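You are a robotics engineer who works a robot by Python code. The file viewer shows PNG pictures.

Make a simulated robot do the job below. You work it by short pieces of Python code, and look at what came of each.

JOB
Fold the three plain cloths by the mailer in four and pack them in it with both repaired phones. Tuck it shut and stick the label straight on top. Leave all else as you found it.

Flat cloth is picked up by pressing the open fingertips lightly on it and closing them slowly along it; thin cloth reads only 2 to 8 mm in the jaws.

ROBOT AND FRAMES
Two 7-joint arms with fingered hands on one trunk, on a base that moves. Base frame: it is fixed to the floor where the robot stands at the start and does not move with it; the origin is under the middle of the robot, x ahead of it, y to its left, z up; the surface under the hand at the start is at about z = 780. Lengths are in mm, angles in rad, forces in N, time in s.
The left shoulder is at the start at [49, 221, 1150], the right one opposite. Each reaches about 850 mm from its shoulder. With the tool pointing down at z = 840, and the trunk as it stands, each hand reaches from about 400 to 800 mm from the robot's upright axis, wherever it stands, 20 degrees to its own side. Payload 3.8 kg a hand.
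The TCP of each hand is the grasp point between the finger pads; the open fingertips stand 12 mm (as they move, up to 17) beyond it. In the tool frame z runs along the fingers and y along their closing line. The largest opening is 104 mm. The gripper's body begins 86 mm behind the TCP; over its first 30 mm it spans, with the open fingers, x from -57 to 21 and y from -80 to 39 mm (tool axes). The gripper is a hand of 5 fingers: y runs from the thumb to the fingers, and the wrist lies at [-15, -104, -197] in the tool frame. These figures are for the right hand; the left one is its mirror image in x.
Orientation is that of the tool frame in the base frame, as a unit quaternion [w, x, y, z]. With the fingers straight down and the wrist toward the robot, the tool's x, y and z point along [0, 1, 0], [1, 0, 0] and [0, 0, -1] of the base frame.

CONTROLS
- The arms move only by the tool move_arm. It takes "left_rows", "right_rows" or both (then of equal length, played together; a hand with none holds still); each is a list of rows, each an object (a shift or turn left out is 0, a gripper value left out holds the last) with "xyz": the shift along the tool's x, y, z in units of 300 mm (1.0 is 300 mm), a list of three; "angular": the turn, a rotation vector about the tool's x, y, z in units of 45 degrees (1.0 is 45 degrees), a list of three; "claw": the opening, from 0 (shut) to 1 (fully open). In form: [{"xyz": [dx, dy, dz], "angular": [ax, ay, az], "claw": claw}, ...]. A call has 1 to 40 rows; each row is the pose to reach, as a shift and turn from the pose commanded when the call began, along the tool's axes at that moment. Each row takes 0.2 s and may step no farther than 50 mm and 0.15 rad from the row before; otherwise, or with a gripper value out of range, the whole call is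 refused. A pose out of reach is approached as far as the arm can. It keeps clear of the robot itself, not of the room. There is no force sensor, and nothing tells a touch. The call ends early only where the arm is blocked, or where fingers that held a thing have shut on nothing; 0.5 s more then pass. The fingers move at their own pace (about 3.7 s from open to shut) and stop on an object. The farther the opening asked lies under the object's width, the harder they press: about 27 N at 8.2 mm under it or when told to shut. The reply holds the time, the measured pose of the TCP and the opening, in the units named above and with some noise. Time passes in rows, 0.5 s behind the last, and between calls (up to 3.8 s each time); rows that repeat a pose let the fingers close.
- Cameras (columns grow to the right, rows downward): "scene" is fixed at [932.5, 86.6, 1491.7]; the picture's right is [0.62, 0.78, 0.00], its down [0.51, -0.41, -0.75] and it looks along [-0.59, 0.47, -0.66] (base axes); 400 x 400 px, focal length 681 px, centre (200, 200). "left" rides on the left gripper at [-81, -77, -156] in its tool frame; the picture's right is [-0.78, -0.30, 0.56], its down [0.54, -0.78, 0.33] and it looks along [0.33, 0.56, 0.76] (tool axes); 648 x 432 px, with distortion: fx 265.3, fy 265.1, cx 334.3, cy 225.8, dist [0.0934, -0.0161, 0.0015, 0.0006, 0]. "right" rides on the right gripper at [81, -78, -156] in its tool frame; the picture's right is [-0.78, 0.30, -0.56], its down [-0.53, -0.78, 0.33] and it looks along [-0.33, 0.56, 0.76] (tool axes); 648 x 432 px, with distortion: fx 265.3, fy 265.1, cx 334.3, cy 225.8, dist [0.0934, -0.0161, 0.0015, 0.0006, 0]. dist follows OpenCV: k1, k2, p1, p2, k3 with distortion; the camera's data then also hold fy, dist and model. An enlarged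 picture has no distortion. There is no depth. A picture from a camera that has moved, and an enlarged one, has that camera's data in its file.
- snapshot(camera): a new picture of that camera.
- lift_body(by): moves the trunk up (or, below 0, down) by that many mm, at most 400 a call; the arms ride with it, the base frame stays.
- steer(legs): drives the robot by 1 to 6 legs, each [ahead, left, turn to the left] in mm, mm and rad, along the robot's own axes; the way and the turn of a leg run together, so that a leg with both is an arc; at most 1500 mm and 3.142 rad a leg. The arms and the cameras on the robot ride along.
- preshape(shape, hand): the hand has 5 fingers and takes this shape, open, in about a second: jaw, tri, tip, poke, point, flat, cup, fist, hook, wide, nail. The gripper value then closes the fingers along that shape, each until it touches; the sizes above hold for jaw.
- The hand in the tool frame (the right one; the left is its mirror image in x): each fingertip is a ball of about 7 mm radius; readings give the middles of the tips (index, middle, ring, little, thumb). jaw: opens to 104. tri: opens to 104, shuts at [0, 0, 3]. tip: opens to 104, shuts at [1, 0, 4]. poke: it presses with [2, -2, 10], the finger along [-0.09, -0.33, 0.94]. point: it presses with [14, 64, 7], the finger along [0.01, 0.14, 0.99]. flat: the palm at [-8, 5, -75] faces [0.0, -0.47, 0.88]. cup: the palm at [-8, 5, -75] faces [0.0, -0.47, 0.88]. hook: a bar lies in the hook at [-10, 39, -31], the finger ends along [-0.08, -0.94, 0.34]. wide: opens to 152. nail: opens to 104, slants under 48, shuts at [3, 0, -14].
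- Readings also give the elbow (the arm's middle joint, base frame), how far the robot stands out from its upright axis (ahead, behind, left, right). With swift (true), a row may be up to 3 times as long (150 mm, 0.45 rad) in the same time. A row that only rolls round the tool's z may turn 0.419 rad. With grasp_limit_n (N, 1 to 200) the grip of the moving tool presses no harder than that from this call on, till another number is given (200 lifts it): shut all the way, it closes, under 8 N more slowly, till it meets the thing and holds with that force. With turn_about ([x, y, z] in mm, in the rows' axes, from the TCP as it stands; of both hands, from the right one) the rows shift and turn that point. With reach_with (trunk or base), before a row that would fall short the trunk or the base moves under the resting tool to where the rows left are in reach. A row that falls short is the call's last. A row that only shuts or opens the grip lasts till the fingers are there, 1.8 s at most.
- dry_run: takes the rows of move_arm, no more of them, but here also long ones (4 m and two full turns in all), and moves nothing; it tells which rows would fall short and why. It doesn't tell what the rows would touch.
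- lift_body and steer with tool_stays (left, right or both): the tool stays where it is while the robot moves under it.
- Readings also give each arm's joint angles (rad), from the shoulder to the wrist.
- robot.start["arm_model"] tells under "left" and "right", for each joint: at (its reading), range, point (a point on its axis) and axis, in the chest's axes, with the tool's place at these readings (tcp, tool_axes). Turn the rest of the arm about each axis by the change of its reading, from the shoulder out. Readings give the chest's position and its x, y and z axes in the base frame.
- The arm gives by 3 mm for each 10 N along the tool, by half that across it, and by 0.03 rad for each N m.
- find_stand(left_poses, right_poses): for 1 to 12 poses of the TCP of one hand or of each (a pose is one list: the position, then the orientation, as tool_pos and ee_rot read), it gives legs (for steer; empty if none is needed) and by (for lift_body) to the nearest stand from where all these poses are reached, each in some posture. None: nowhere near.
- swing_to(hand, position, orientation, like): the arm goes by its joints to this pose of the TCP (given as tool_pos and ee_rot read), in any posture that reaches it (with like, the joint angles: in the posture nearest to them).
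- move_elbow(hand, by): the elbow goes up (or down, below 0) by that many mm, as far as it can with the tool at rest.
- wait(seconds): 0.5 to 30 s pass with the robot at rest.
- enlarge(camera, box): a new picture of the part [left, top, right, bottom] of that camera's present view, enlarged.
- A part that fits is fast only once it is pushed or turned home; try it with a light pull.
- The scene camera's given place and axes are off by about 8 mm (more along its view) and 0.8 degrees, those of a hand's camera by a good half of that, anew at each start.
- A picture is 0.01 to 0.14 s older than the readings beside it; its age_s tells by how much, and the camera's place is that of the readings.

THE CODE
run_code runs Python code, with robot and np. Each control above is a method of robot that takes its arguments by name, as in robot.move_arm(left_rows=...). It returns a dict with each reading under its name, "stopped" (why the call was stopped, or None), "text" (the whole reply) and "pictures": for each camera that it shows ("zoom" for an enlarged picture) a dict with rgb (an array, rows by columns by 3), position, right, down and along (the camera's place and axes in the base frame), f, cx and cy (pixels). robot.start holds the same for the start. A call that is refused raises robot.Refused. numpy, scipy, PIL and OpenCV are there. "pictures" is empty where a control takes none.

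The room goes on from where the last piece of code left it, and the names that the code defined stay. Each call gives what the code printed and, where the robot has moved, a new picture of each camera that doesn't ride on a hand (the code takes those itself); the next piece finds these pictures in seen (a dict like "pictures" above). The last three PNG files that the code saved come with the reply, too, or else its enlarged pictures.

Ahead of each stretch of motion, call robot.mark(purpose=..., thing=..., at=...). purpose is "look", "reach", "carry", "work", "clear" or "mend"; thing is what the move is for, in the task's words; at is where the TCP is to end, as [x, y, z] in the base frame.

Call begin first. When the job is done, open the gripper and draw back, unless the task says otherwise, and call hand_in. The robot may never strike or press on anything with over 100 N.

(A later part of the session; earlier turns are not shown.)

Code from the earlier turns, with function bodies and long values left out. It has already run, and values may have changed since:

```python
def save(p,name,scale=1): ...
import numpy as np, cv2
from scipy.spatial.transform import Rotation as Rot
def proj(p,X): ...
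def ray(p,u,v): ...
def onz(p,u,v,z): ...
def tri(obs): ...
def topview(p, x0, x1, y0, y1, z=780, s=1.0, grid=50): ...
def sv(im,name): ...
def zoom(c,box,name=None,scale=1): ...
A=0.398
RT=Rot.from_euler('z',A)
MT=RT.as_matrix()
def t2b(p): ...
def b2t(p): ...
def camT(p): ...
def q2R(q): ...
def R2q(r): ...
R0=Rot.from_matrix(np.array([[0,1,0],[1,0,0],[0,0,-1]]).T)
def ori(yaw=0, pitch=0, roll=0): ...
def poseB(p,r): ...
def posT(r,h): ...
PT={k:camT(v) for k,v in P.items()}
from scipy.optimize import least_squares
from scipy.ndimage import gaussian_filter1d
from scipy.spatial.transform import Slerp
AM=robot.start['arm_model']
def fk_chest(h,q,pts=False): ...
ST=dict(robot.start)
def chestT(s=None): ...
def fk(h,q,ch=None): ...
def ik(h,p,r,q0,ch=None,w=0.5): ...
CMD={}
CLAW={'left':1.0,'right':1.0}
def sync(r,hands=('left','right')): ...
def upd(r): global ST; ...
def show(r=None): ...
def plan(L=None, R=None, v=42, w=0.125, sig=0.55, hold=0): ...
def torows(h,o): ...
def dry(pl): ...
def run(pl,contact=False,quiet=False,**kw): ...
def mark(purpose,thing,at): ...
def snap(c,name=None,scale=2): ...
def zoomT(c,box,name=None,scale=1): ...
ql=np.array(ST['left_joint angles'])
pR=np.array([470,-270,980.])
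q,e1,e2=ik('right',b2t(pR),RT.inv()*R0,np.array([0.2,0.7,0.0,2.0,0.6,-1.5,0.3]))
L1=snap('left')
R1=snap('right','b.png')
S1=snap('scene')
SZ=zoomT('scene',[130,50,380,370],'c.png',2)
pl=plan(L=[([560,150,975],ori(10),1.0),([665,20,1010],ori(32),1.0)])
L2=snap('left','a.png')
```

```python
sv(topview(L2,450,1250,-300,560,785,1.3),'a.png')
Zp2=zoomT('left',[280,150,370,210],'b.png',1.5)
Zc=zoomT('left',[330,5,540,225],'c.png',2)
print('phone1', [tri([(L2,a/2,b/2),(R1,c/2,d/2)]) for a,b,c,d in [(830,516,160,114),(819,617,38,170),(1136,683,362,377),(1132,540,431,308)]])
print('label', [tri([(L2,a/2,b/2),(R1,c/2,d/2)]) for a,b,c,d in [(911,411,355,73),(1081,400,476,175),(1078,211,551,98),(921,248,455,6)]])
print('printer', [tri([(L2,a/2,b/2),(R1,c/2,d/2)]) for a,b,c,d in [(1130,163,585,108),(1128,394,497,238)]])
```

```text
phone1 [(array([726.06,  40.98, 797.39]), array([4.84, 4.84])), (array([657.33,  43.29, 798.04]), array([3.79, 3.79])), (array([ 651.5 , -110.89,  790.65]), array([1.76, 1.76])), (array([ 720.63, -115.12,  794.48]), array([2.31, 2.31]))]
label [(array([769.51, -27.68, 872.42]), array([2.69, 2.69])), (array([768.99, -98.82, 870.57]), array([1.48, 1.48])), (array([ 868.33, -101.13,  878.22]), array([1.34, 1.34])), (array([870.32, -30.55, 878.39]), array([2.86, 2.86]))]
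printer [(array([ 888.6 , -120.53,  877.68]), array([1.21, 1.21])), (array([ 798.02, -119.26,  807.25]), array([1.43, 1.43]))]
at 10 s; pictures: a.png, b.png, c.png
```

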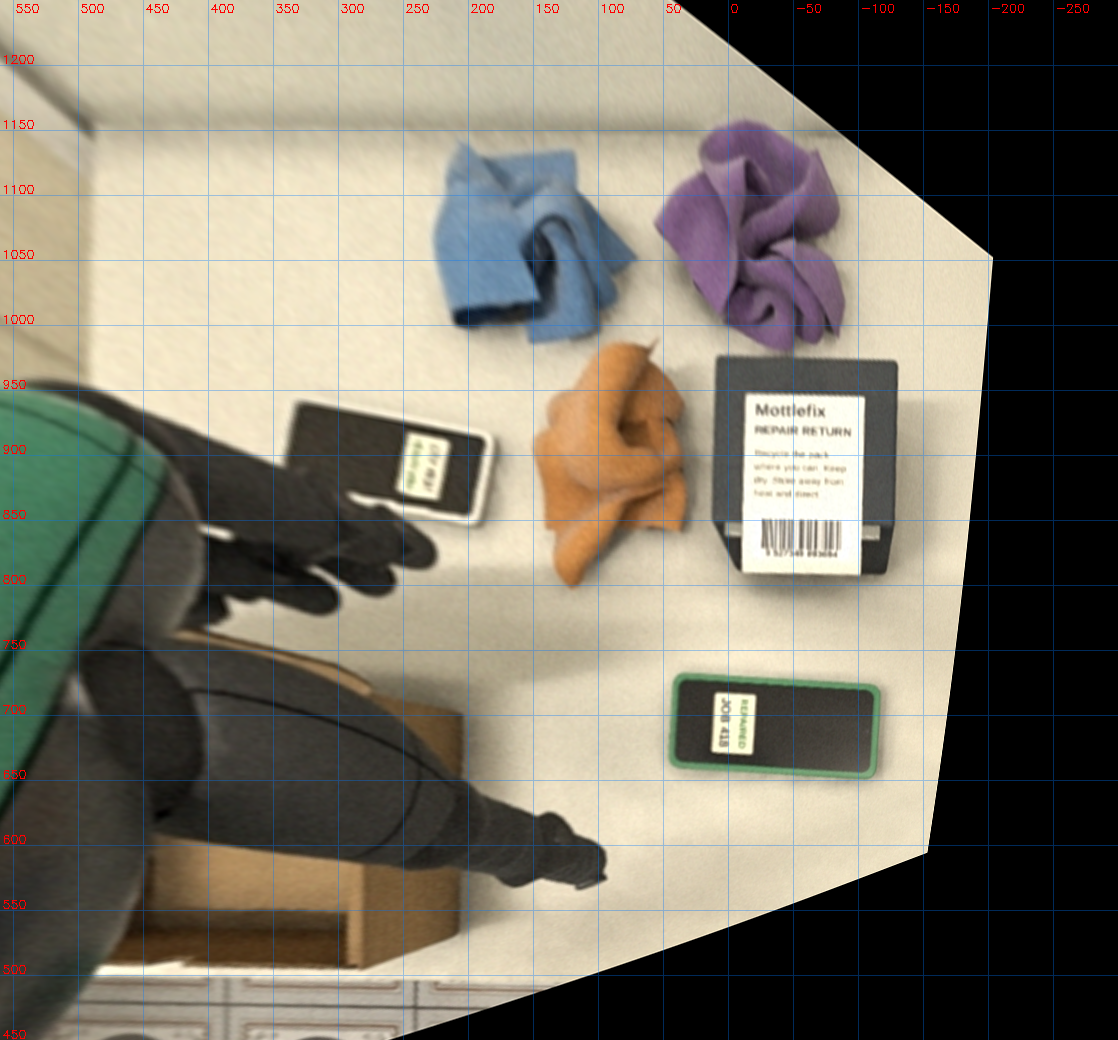

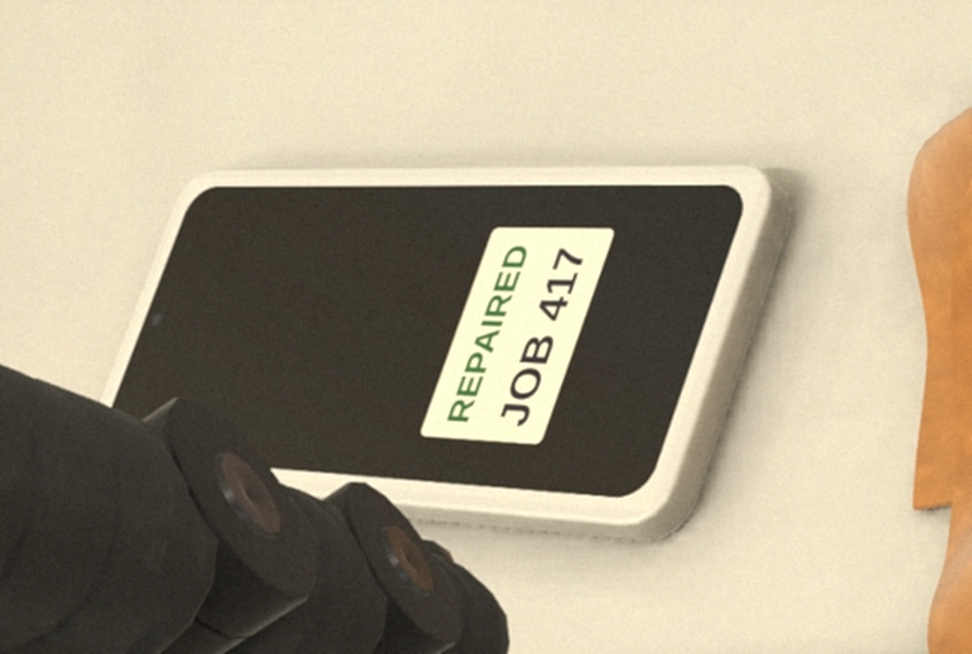

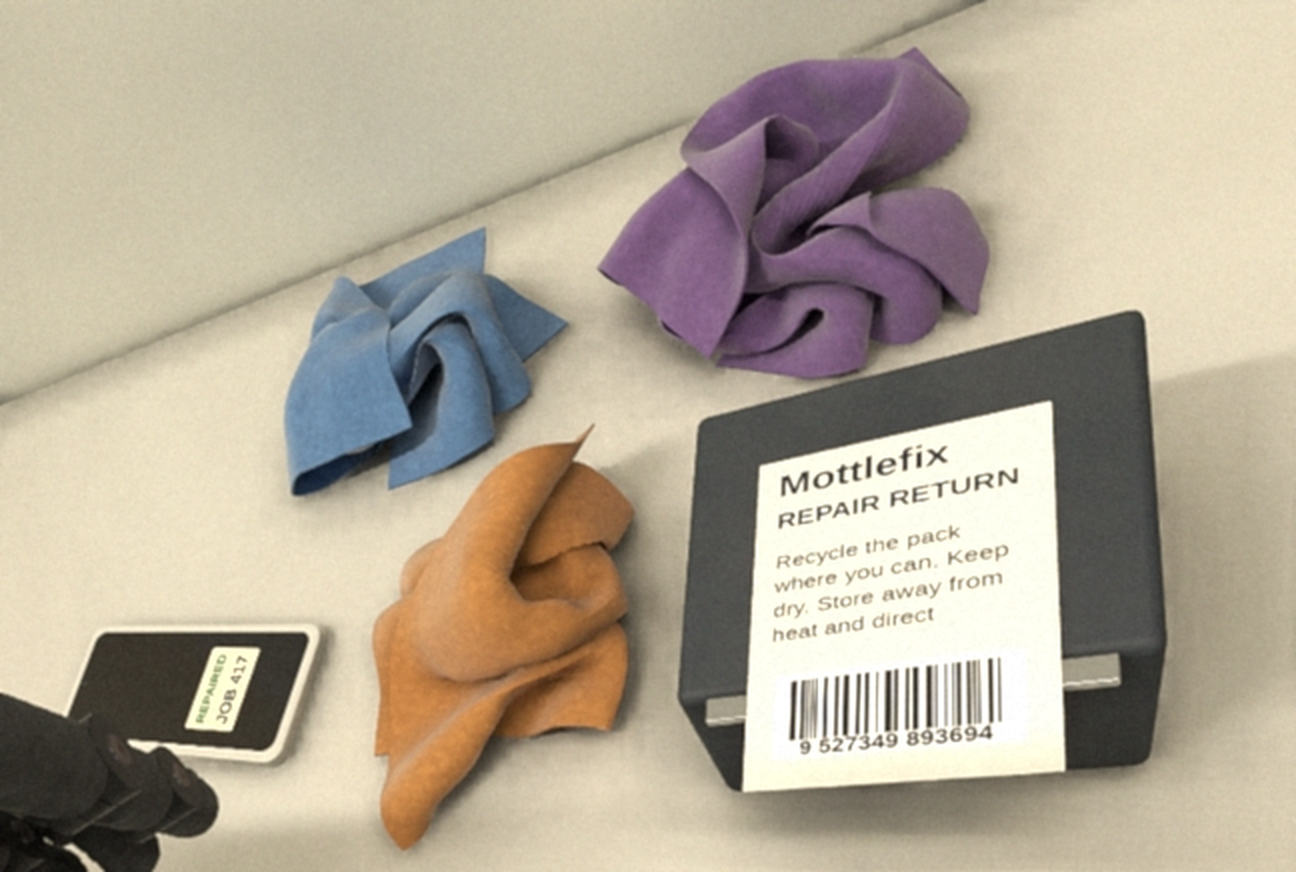

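```python
pl=plan(L=[([689,-38,835],ori(-2),0.90)])
dry(pl)
mark('reach','repaired phone (green)',[689,-38,835])
r=run(pl); print(r['left_fingertips'])
L3=snap('left','a.png'); R3=snap('right','b.png')
sv(topview(L3,600,800,-160,80,791,4,grid=20),'c.png')
```

```text
dry 7 rows: every row is in reach
left fingertips at the last pose, as now bent (base frame): [[706.0, 247.0, 833.0], [701.0, 263.0, 831.0], [696.0, 279.0, 835.0], [688.0, 292.0, 854.0], [595.0, 211.0, 833.0]]
left p [688.3 -38.7 835.6] y [ 1.   -0.04 -0.  ] z [-0. -0. -1.] gap 93.2 q [ 1.33  0.18 -1.41  1.32  0.61 -1.27  1.18] elb [ 417.  263. 1048.]
right p [ 562.  -250.5  979.8] y [ 1.  0. -0.] z [-0.  0. -1.] gap 104.0 q [ 0.55  0.98 -0.16  2.24  0.87 -1.63  0.63] elb [ 234. -441. 1010.]
t 11.9 base [91.9 21.9] -0.005 chest [ 103.   20. 1156.] bow 7.9 [-228.0, 228.0] stopped None
[[-5.8, 50.1, 4.5], [11.0, 54.0, 3.8], [26.8, 55.3, 0.1], [42.9, 53.4, -16.7], [-0.4, -55.1, 3.2]]
at 12 s; pictures: scene, a.png, b.png, c.png
```

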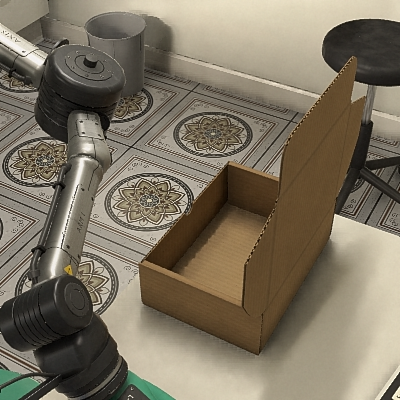

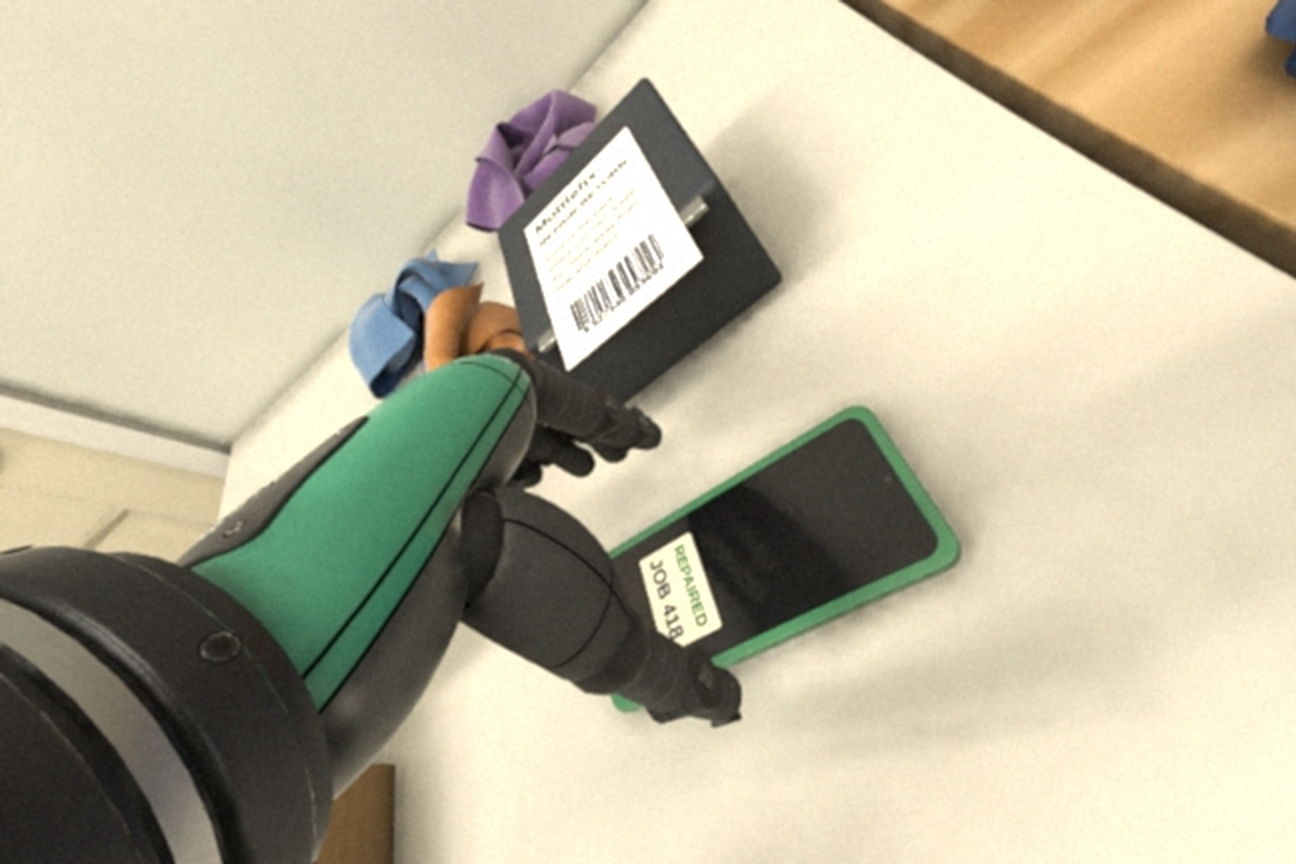

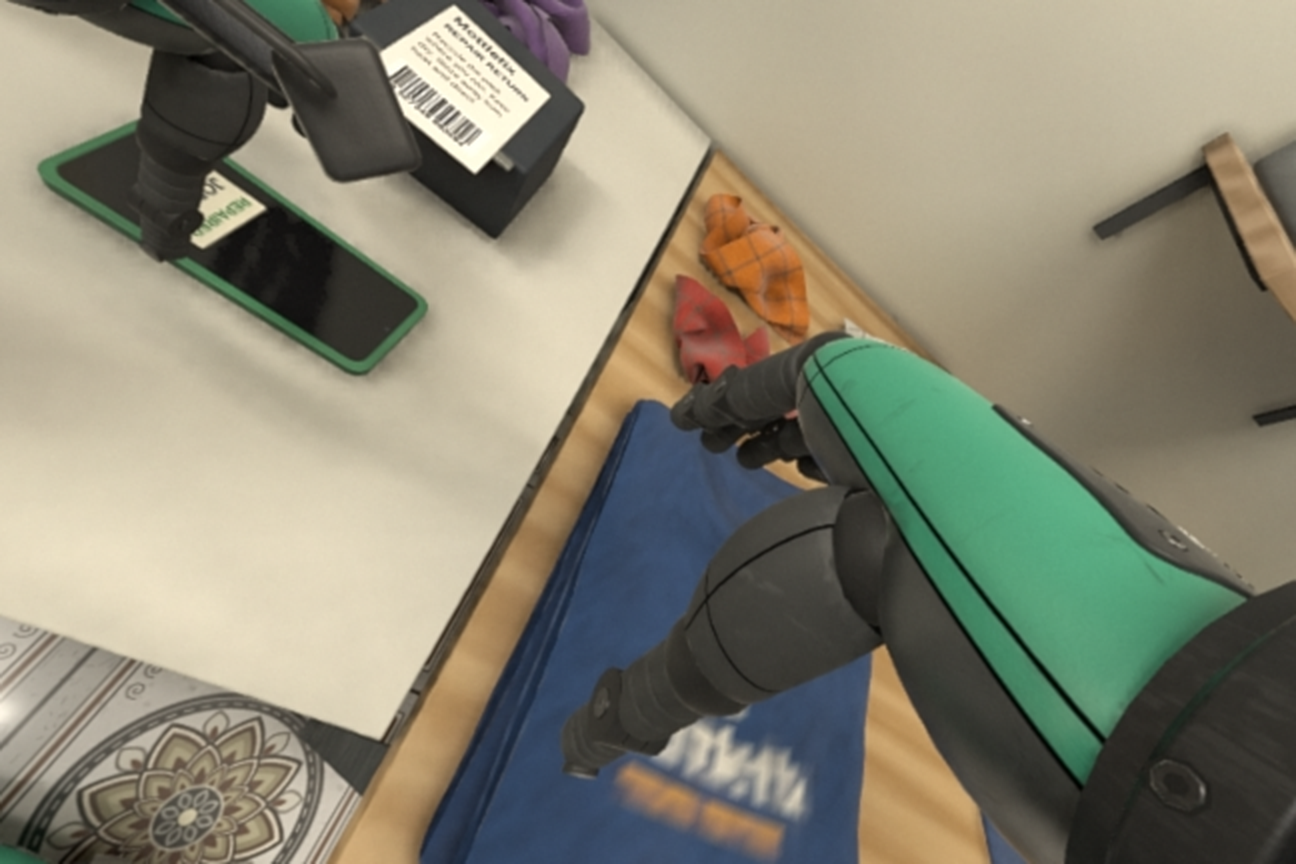

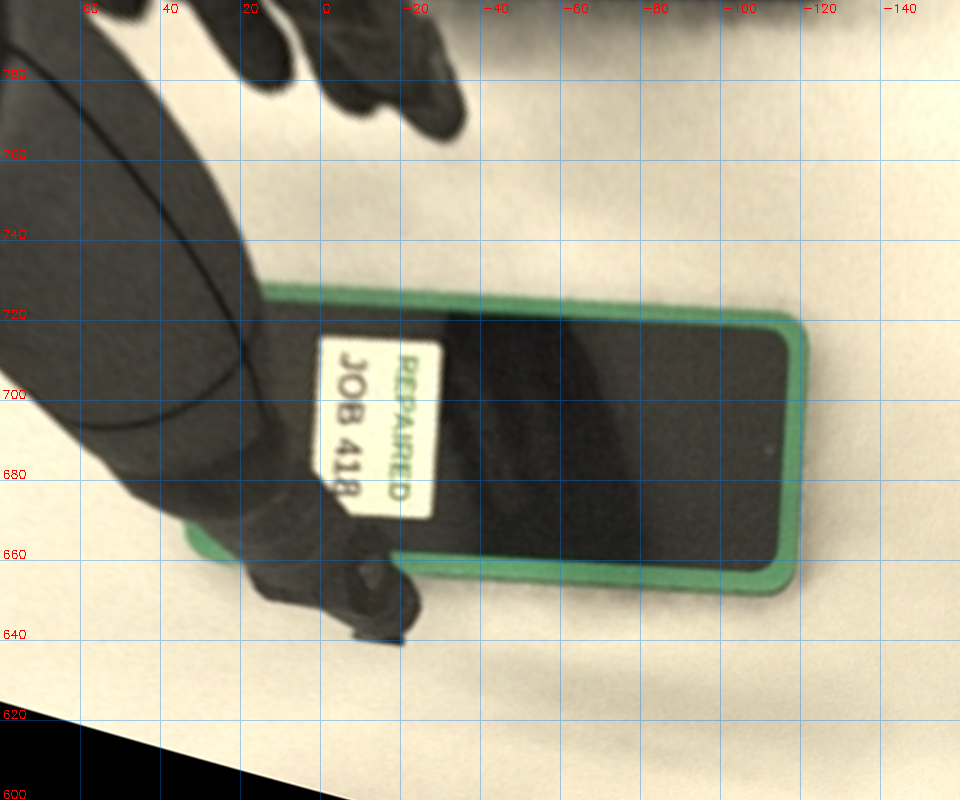

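```python
VIEWS={'L0':('left',PT['left']),'R0':('right',PT['right']),'S':('scene',PT['scene']),'R1':('right',R1),'L2':('left',L2),'L3':('left',L3)}
OBS={'s1':{'L0':(864,137),'R0':(309,153),'R1':(208,166),'L2':(873,538),'L3':(639,561)},
's2':{'L0':(917,147),'R0':(375,181),'R1':(268,209),'L2':(926,542),'L3':(691,531)},
's3':{'L0':(883,191),'R0':(356,240),'R1':(203,250),'L2':(923,617),'L3':(722,627)},
's4':{'L0':(831,177),'R0':(288,210),'R1':(136,206),'L2':(868,607)},
'l1':{'L0':(762,42),'R0':(413,12),'R1':(355,73),'L2':(911,411),'L3':(567,371)},
'l2':{'R0':(545,90),'R1':(476,175),'L2':(1081,400),'L3':(704,259)},
'l3':{'R1':(551,98),'L2':(1078,211),'L3':(626,127)},
'l4':{'L0':(667,34),'R1':(455,6),'L2':(921,248),'L3':(524,228)},
'b1':{'S':(285,607),'L0':(864,567),'L2':(607,762)},
'b2':{'S':(279,525),'L0':(810,536),'L2':(534,772)},
'b3':{'S':(520,708),'L2':(647,545),'L3':(394,765)},
't1':{'L2':(545,224),'L3':(230,447)},
't2':{'R0':(660,583),'R1':(386,743)}}
def adj(p,d):
    M=np.array([p['right'],p['down'],p['along']]).T
    q=dict(p); q['position']=p['position']+M@d[:3]; M2=M@Rot.from_rotvec(d[3:]).as_matrix()
    q['right'],q['down'],q['along']=M2.T; return q
def BA():
    names=list(OBS); vs=list(VIEWS); cams=['left','right','scene']
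    X0=np.array([tri([(VIEWS[v][1],u/2,w/2) for v,(u,w) in OBS[n].items()])[0] for n in names])
    sc=np.array([1,1,1,.002,.002,.002])
    def un(x): return x[:18].reshape(3,6)*sc,x[18:18+6*len(vs)].reshape(-1,6)*sc,x[18+6*len(vs):].reshape(-1,3)
    def f(x):
        C,V,X=un(x); cam={v:adj(VIEWS[v][1],C[cams.index(VIEWS[v][0])]+V[i]) for i,v in enumerate(vs)}
        res=[]
        for i,n in enumerate(names):
            for v,uv in OBS[n].items(): res+=list((proj(cam[v],X[i])-np.array(uv)/2)/0.6)
        res+=list((C/np.array([[4,4,4,.008,.008,.008]]*2+[[8,8,12,.014,.014,.014]])).ravel())
        res+=list((V/np.array([1.3,1.3,1.3,.003,.003,.003])).ravel())
        return np.nan_to_num(res)
    s=least_squares(f,np.r_[np.zeros(18+6*len(vs)),X0.ravel()],loss='soft_l1')
    C,V,X=un(s.x); print('cost',s.cost); print(np.c_[C[:,:3],np.degrees(C[:,3:])]); print(np.c_[V[:,:3],np.degrees(V[:,3:])])
    for n,x in zip(names,X): print(n,np.round(x,1))
    return dict(zip(cams,C)),dict(zip(names,X))
CAL,XP=BA()
```

```text
cost 234.17864344086934
[[-0.98  0.88 -7.82 -0.02 -0.07 -0.33]
 [ 1.65  3.01  6.3  -0.54  0.33  0.31]
 [-1.62  1.35  2.74  0.1  -0.25  0.57]]
[[ 0.19  0.85 -0.26 -0.1   0.01 -0.12]
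 [ 0.66 -0.2   0.36 -0.03  0.02  0.14]
 [-0.04  0.04  0.03  0.   -0.01  0.02]
 [-0.45  0.48  0.01 -0.02  0.01 -0.08]
 [ 1.03 -0.43  0.5   0.07  0.03  0.03]
 [-2.02 -0.22 -0.65  0.02 -0.05  0.03]]
s1 [711.1   2.5 796.4]
s2 [715.3 -25.2 787. ]
s3 [672.3 -19.  779.6]
s4 [669.4   7.6 791.5]
l1 [779.1 -29.4 856. ]
l2 [ 777.2 -104.7  856.3]
l3 [ 890.2 -106.6  856.5]
l4 [892.4 -31.2 856.8]
b1 [526.6 207.4 782.6]
b2 [527.7 208.6 860.8]
b3 [700.2 209.7 778.4]
t1 [1167.5  506.6  776.7]
t2 [ 483.  -239.5  773.4]
at 12 s; pictures: none, as the robot has not moved
```

```python
OBS['s1']['L0']=(831,177);OBS['s2']['L0']=(864,137);OBS['s3']['L0']=(917,147);OBS['s4']['L0']=(883,191)
CAL,XP=BA()
```

```text
cost 19.682542327698826
[[-0.59  0.74 -8.7  -0.16 -0.19 -0.19]
 [ 2.03  3.35  6.74 -0.5   0.27  0.24]
 [-2.16  1.15  2.55  0.19 -0.22  0.63]]
[[ 0.28  0.85  0.03 -0.13 -0.07 -0.1 ]
 [ 0.86 -0.19  0.3   0.    0.06  0.06]
 [-0.06  0.03  0.03  0.01 -0.01  0.02]
 [-0.58  0.49  0.07 -0.05 -0.02 -0.02]
 [ 0.82 -0.89  0.28  0.09  0.04  0.03]
 [-1.67  0.1  -0.81  0.01 -0.    0.03]]
s1 [715.    6.2 789. ]
s2 [713.4 -26.  789.3]
s3 [667.1 -23.6 790.2]
s4 [669.   8. 790.]
l1 [779.4 -29.1 854.9]
l2 [ 777.  -104.8  855.7]
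l3 [ 890.3 -106.7  855.7]
l4 [893.2 -30.8 855.6]
b1 [525.8 208.4 783.8]
b2 [526.9 209.3 862. ]
b3 [699.2 210.8 778.8]
t1 [1165.2  505.3  778.3]
t2 [ 482.9 -239.2  775.1]
at 12 s; pictures: none, as the robot has not moved
```

```python
def cal(p,c): return adj(p,CAL[c])
def tipsT(s,h):
    p,o=posT(s,h); return p+o.apply(np.array(s[h+'_fingertips']))
def draw(p,pts,scale=2,col=(255,0,0),im=None,rad=None):
    if im is None: im=cv2.resize(p['rgb'],None,fx=scale,fy=scale,interpolation=cv2.INTER_CUBIC)
    for X in np.atleast_2d(pts):
        uv=proj(p,X)
        if np.all(np.isfinite(uv)):
            rr=3 if rad is None else int(rad*p['f']/((X-p['position'])@p['along'])*scale)
            cv2.circle(im,(int(round(uv[0]*scale)),int(round(uv[1]*scale))),rr,col,1,cv2.LINE_AA)
    return im
def calz(z,base,c):
    # enlarged pictures share the axes of their camera
    return adj(z,CAL[c])
for c,box,nm in(('left',[230,170,430,380],'a.png'),('right',[250,170,450,400],'b.png')):
    z=zoomT(c,box); T=tipsT(ST,c)
    im=draw(z,T,2,(255,0,0),rad=7); im=draw(cal(z,c),T,2,(0,255,0),im,rad=7); sv(im,nm)
z=snap('right'); T=tipsT(ST,'left'); z=zoomT('right',[40,20,200,160])
im=draw(z,T,2,(255,0,0),rad=7); im=draw(cal(z,'right'),T,2,(0,255,0),im,rad=7); sv(im,'c.png')
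```

```text
at 12 s; pictures: a.png, b.png, c.png
```

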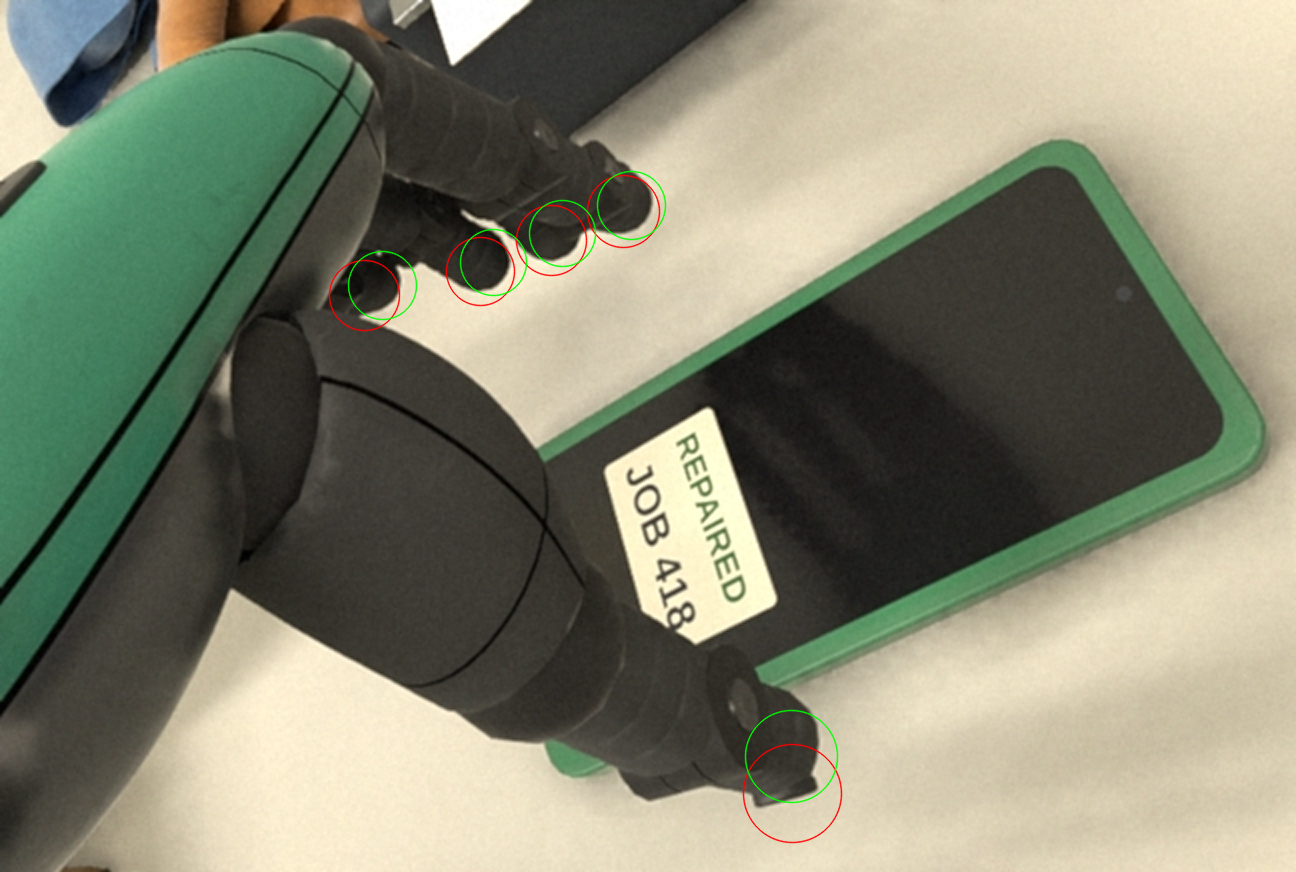

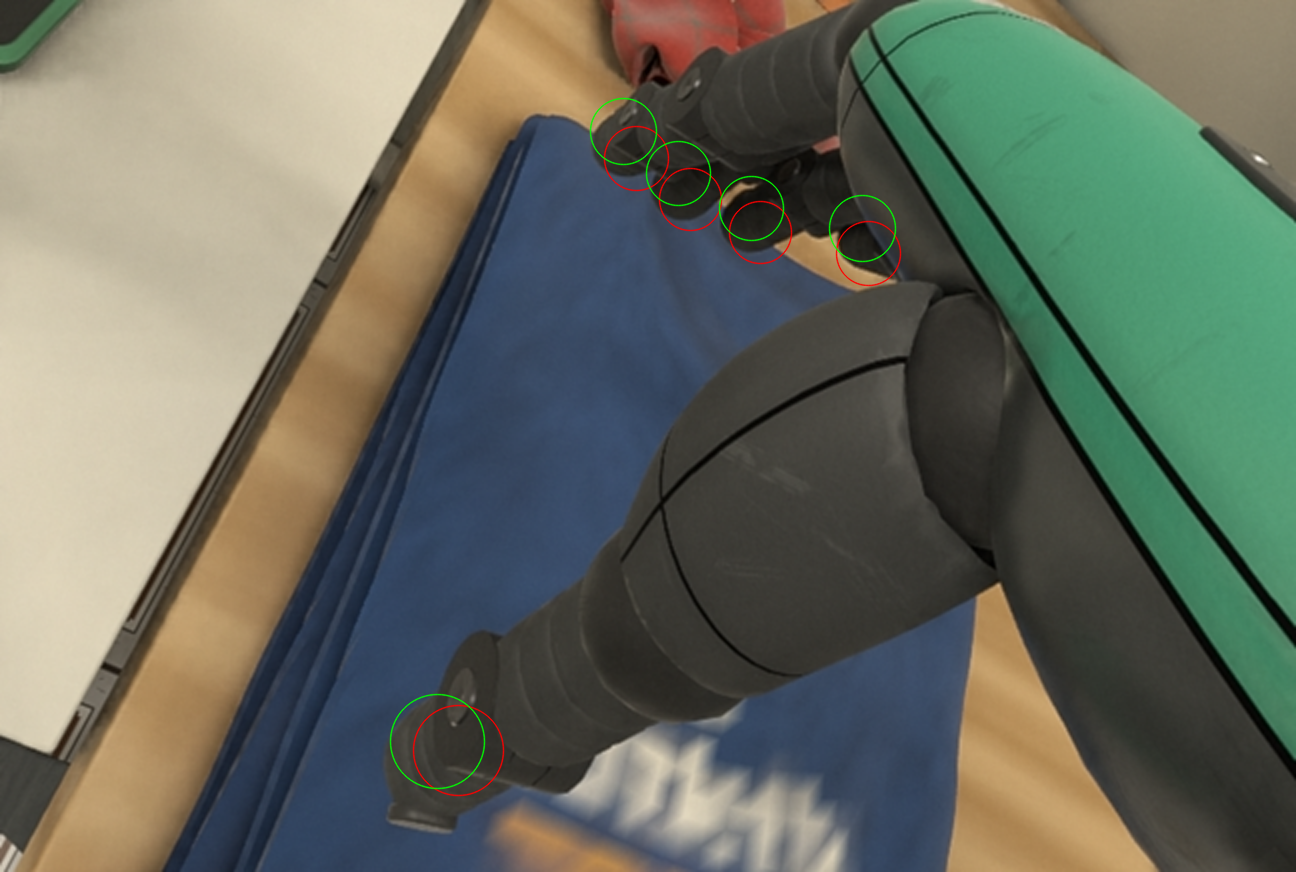

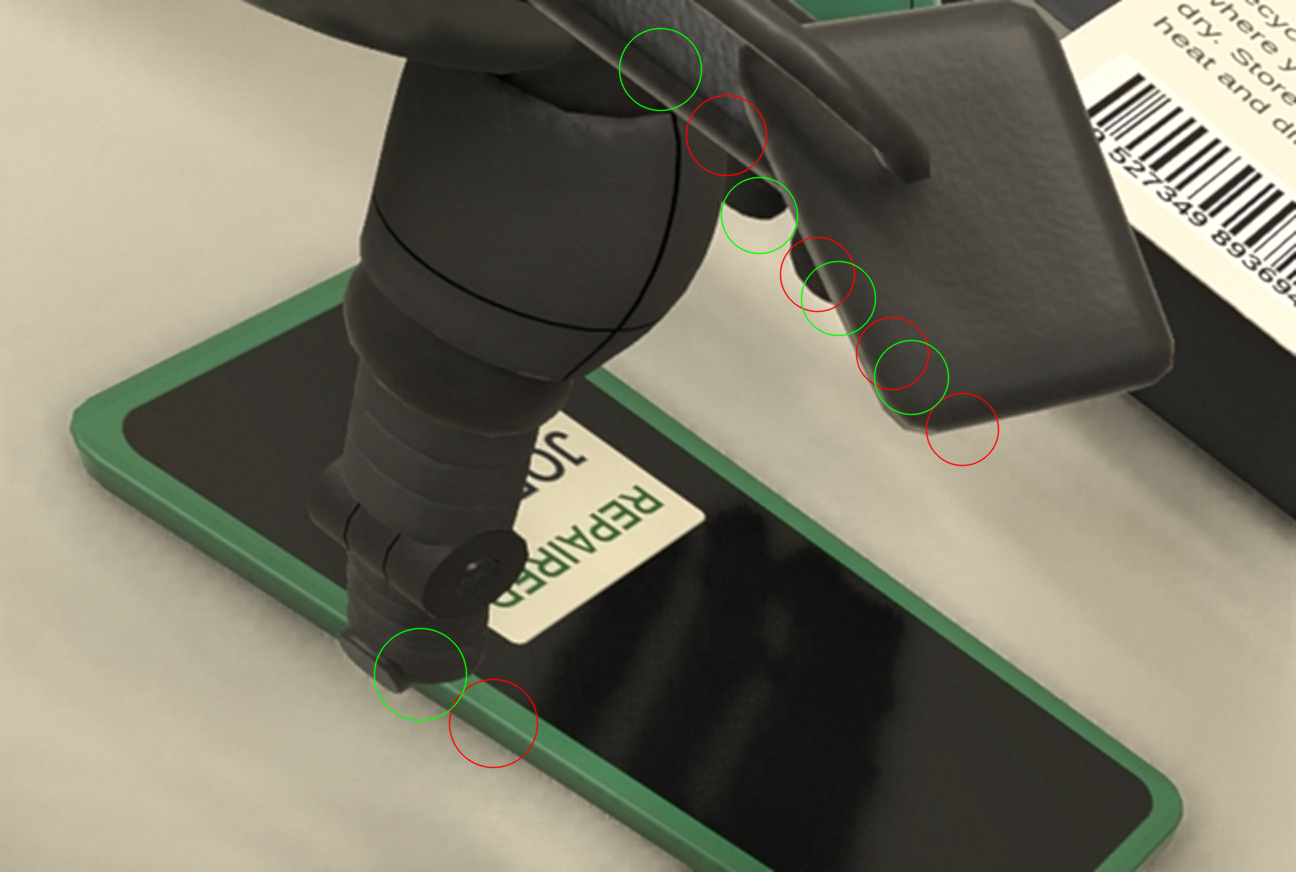

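```python
zl=zoomT('left',[230,170,430,380]); zr=zoomT('right',[250,170,450,400])
TL=tipsT(ST,'left');TR=tipsT(ST,'right')
FO=[('left',zl,TL[i],uv,s) for i,uv,s in[(0,(622,203),3),(1,(551,231),3),(2,(481,263),3),(3,(372,285),3),(4,(778,748),8)]]+\
   [('right',zr,TR[i],uv,s) for i,uv,s in[(0,(618,148),3),(1,(686,192),3),(2,(756,225),3),(4,(432,765),8)]]
def BA():
    names=list(OBS); vs=list(VIEWS); cams=['left','right','scene']
    X0=np.array([tri([(VIEWS[v][1],u/2,w/2) for v,(u,w) in OBS[n].items()])[0] for n in names])
    sc=np.array([1,1,1,.002,.002,.002])
    def un(x): return x[:18].reshape(3,6)*sc,x[18:18+6*len(vs)].reshape(-1,6)*sc,x[18+6*len(vs):].reshape(-1,3)
    def f(x):
        C,V,X=un(x); cam={v:adj(VIEWS[v][1],C[cams.index(VIEWS[v][0])]+V[i]) for i,v in enumerate(vs)}
        res=[]
        for i,n in enumerate(names):
            for v,uv in OBS[n].items(): res+=list((proj(cam[v],X[i])-np.array(uv)/2)/0.6)
        for c,z,T,uv,s in FO: res+=list((proj(adj(z,C[cams.index(c)]),T)-np.array(uv)/2)/s)
        res+=list((C/np.array([[4,4,6,.008,.008,.008]]*2+[[8,8,12,.014,.014,.014]])).ravel())
        res+=list((V/np.array([2,2,2,.004,.004,.004])).ravel())
        return np.nan_to_num(res)
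    s=least_squares(f,np.r_[np.zeros(18+6*len(vs)),X0.ravel()],loss='soft_l1')
    C,V,X=un(s.x); print('cost',s.cost); print(np.c_[C[:,:3],np.degrees(C[:,3:])]); print(np.c_[V[:,:3],np.degrees(V[:,3:])])
    for n,x in zip(names,X): print(n,np.round(x,1))
    return dict(zip(cams,C)),dict(zip(names,X))
CAL,XP=BA()
def snap(c,name=None,scale=2):
    p=cal(camT(robot.snapshot(camera=c)['pictures'][c]),c)
    if name: save(p,name,scale)
    return p
def zoomT(c,box,name=None,scale=2): return cal(camT(zoom(c,box,name,scale)),c)
L0c=cal(PT['left'],'left');L2c=cal(L2,'left');L3c=cal(L3,'left');R1c=cal(R1,'right');Sc=cal(S1,'scene');Zcc=cal(Zc,'left');SZc=cal(SZ,'scene');L1c=cal(L1,'left')
sv(topview(L3c,600,800,-160,80,789,4,grid=20),'c.png')
sv(topview(L2c,600,800,-160,80,789,4,grid=20),'b.png')
```

```text
cost 19.512885799797537
[[ 1.03  0.68 -6.63 -0.19 -0.17 -0.38]
 [ 1.8   0.44  9.04 -0.37  0.23  0.02]
 [-1.82  1.8   4.83  0.1  -0.24  0.47]]
[[-0.08  0.56  0.15 -0.08 -0.16 -0.14]
 [ 1.1   0.64  0.46 -0.07  0.03  0.04]
 [-0.11  0.11  0.12  0.01 -0.02  0.03]
 [-0.8   1.53  0.3  -0.1   0.02 -0.02]
 [ 0.39 -1.31  0.62  0.06 -0.02  0.03]
 [-3.87 -0.38 -0.94  0.02  0.02  0.01]]
s1 [716.    6.2 788.5]
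s2 [714.5 -25.8 788.9]
s3 [668.4 -23.6 789.8]
s4 [670.2   7.8 789.5]
l1 [780.2 -28.6 854.3]
l2 [ 777.9 -104.1  855.3]
l3 [ 890.4 -105.6  855.6]
l4 [893.5 -30.  855.1]
b1 [526.8 207.2 782.4]
b2 [527.8 208.3 860.3]
b3 [699.8 210.1 777.7]
t1 [1166.1  508.2  775.6]
t2 [ 485.9 -239.   775.6]
at 12 s; pictures: c.png, b.png
```

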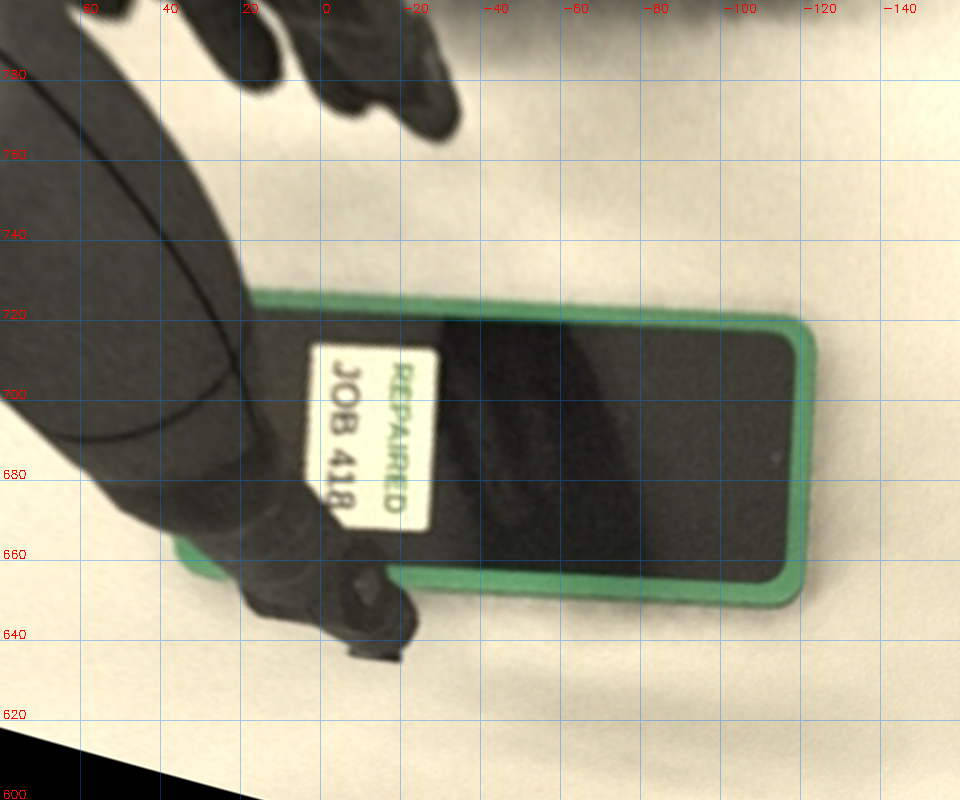

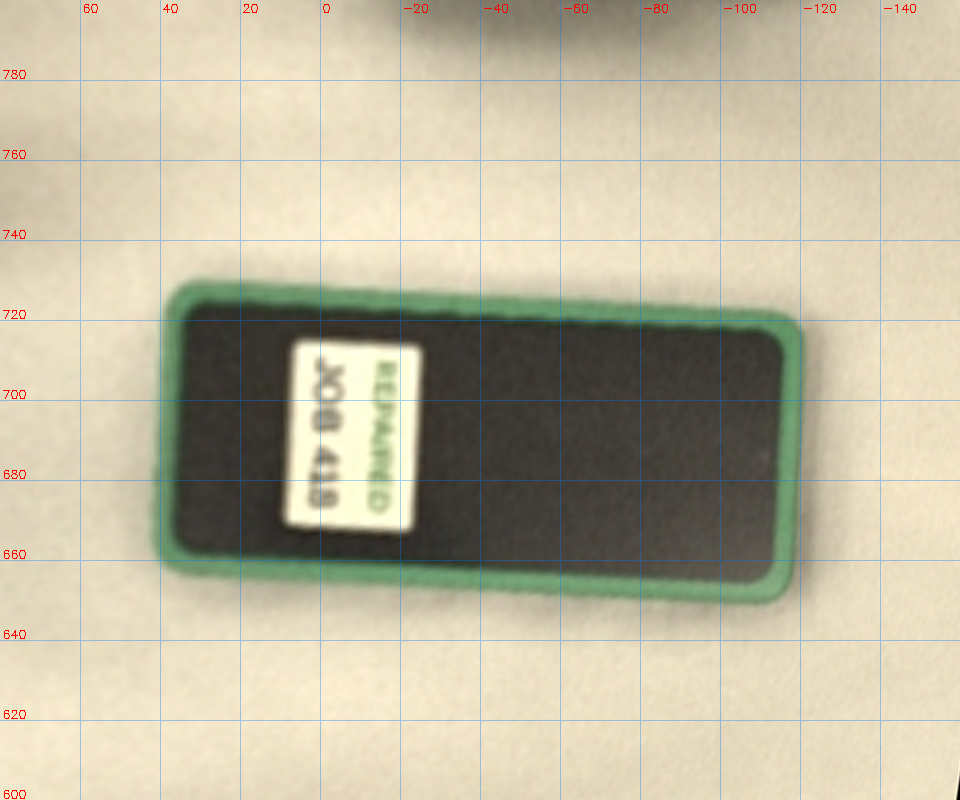

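```python
mark('reach','repaired phone (green)',[690,-44,790.5])
r=run(plan(L=[([690,-44,803],ori(-2.4),0.88),([690,-44,790.5],None,None)],v=[25,10]),contact=True); print(r['left_fingertips'])
def grip(h,c,n=1,lim=None,quiet=False):
    kw={} if lim is None else {'grasp_limit_n':lim}
    hs=[h] if isinstance(h,str) else h
    r=robot.move_arm(**{x+'_rows':[{'claw':float(c)}]*n for x in hs},**kw); upd(r)
    for x in hs:
        CLAW[x]=c
        if not quiet: print(x,'gap',r[x+'_finger_gap'],'dp',np.round(posT(r,x)[0]-CMD[x][0],1),r[x+'_fingertips'],'t',r['time_s'],r['stopped'])
    return r
r=grip('left',0.55,lim=18)
a=zoomT('left',[230,170,480,380],'a.png'); b=zoomT('right',[10,20,220,200],'b.png')
```

```text
left p [690.1 -44.4 790.2] y [ 1.   -0.04 -0.  ] z [-0. -0. -1.] gap 94.3 q [ 1.27  0.13 -1.44  1.22  0.55 -1.19  1.18] elb [ 409.  250. 1029.]
right p [ 562.  -250.6  979.7] y [ 1.  0. -0.] z [-0.  0. -1.] gap 104.0 q [ 0.55  0.98 -0.16  2.24  0.87 -1.63  0.63] elb [ 234. -441. 1010.]
t 13.6 base [92.  21.9] -0.005 chest [ 103.   20. 1156.] bow 7.9 [-228.0, 228.0] stopped None
[[-5.3, 50.3, 5.0], [10.2, 53.6, 4.6], [26.5, 54.1, -0.1], [42.9, 53.4, -16.7], [0.2, -54.1, 3.3]]
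left gap 68.8 dp [-0.2 -0.4  1. ] [[-5.3, 42.9, 4.2], [11.1, 43.0, 3.8], [27.4, 37.8, -0.1], [41.9, 39.4, -11.9], [-1.2, -40.8, 2.9]] t 15.1 None
at 15 s; pictures: scene, a.png, b.png
```

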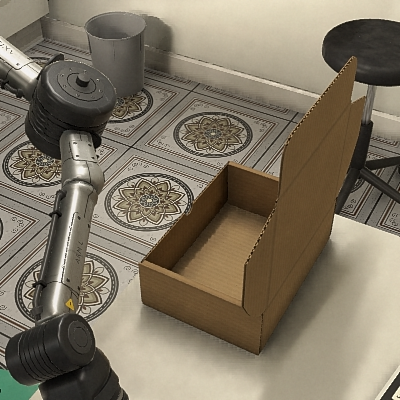

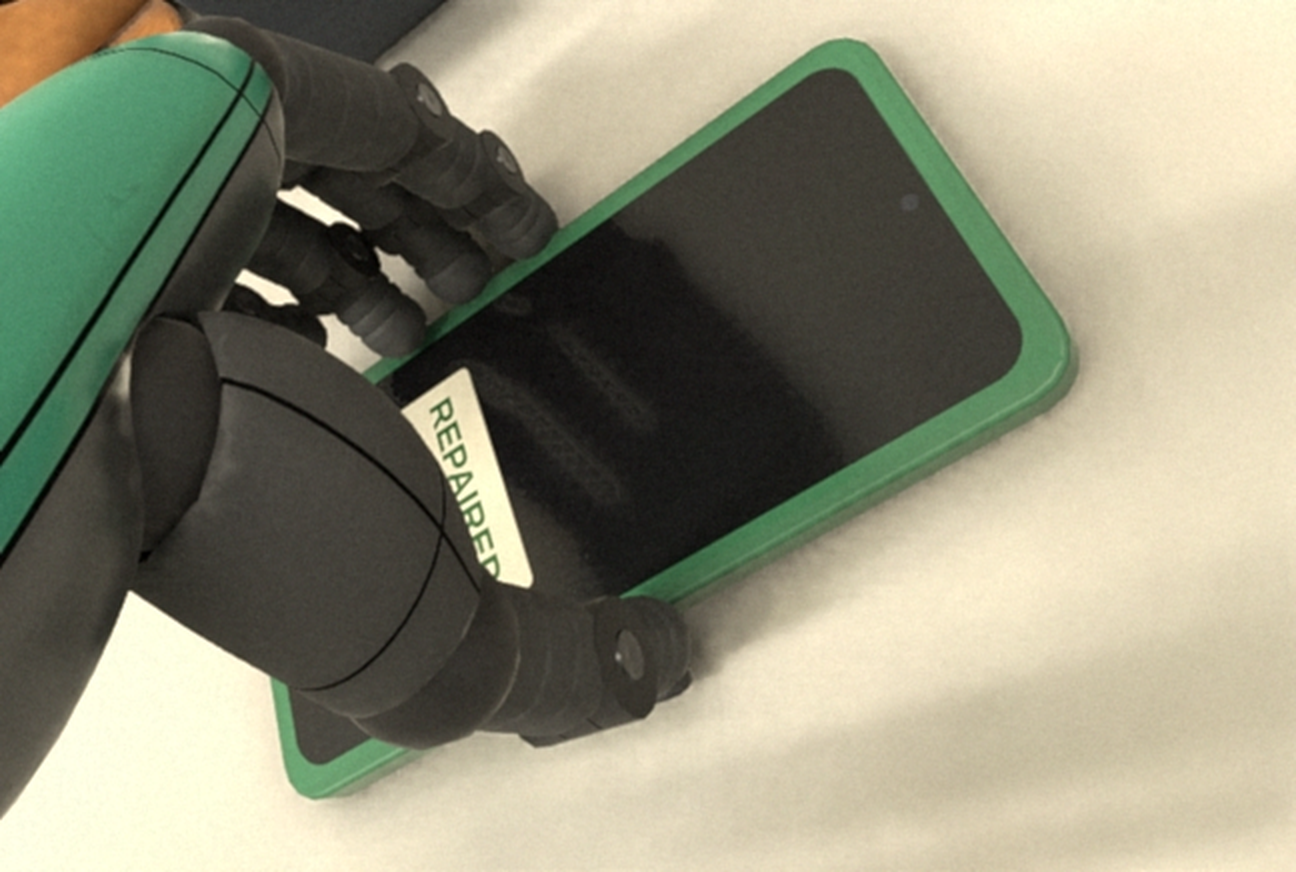

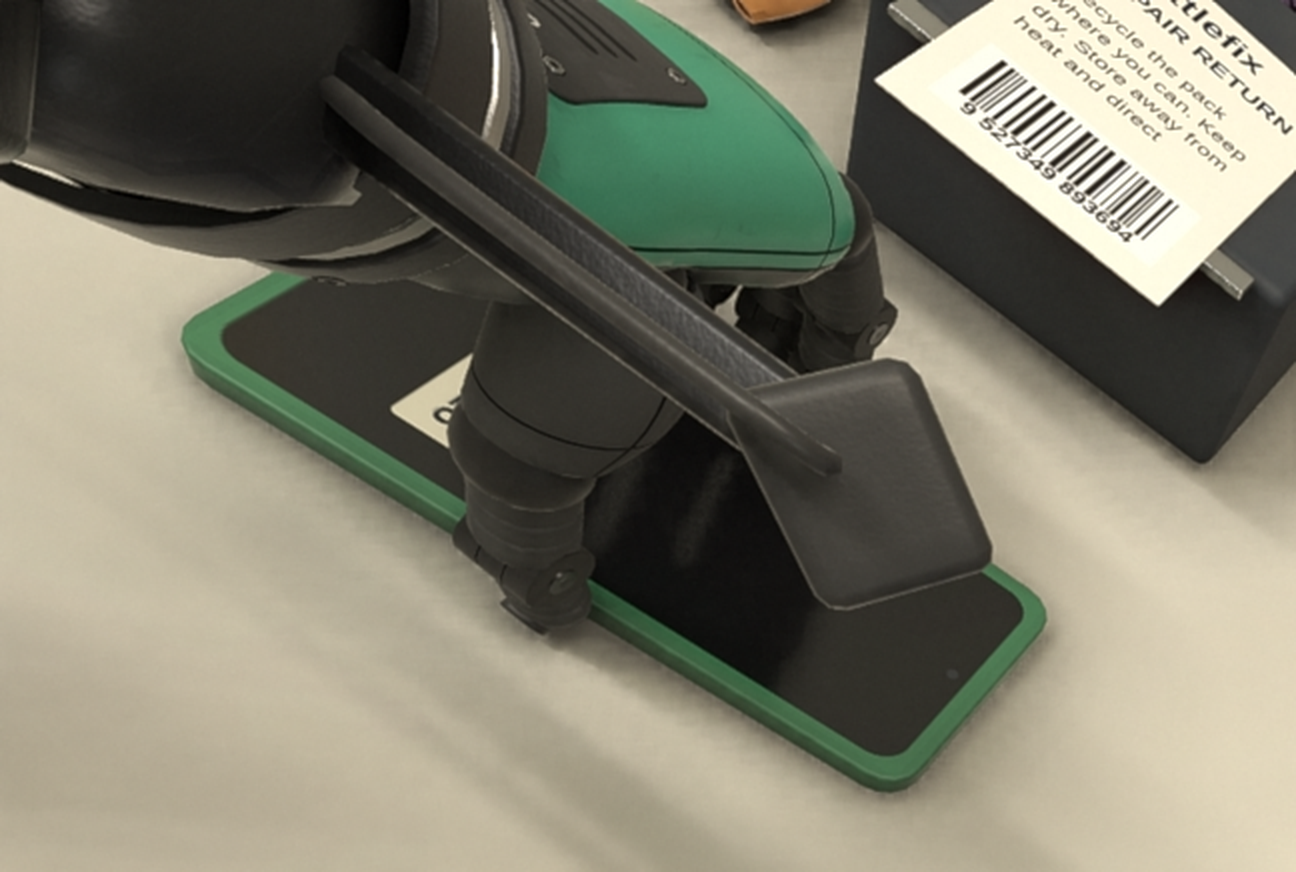

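```python
mark('carry','repaired phone (green)',[686,-40,815])
r=run(plan(L=[([689,-44,798],None,None),([686,-42,815],None,None)],v=[6,14])); print(r['left_fingertips'])
a=zoomT('left',[230,170,480,380],'a.png'); b=zoomT('right',[10,20,220,200],'b.png')
```

```text
!! time_s: 16.4
left_tool_pos: [649.7, 226.4, 814.1]
left_ee_rot: [0.001, 0.571, 0.821, 0.0]
left_finger_gap: 54.4
left_shape: jaw
left_fingertips: [[-5.9, 36.2, 4.0], [11.2, 34.6, 3.4], [27.3, 37.3, -0.6], [42.9, 37.5, -12.2], [0.2, -33.2, 2.8]]
left_joint angles: [1.29, 0.157, -1.415, 1.286, 0.562, -1.243, 1.178]
left_elbow: [280.0, 396.9, 1036.2]
right_tool_pos: [615.1, -13.1, 979.9]
right_ee_rot: [-0.001, 0.553, 0.833, 0.0]
right_finger_gap: 104.0
right_shape: jaw
right_fingertips: [[6.1, 58.1, 2.6], [-10.4, 59.2, 4.3], [-27.6, 59.3, -0.5], [-43.0, 56.6, -18.8], [0.4, -59.2, 2.1]]
right_joint
left p [686.7 -43.1 814.1] y [ 1.   -0.04  0.  ] z [ 0. -0. -1.] gap 54.4 q [ 1.29  0.16 -1.42  1.29  0.56 -1.24  1.18] elb [ 412.  257. 1036.]
right p [ 561.9 -250.5  979.9] y [ 1.  0. -0.] z [-0.  0. -1.] gap 104.0 q [ 0.55  0.98 -0.16  2.24  0.87 -1.63  0.63] elb [ 234. -441. 1010.]
t 16.4 base [91.9 21.9] -0.005 chest [ 103.   20. 1156.] bow 7.9 [-228.0, 228.0] stopped stopped in row 5 (left hand): the held thing left the tool; the commanded pose is now the measured one
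[[-5.9, 36.2, 4.0], [11.2, 34.6, 3.4], [27.3, 37.3, -0.6], [42.9, 37.5, -12.2], [0.2, -33.2, 2.8]]
at 16 s; pictures: scene, a.png, b.png
```

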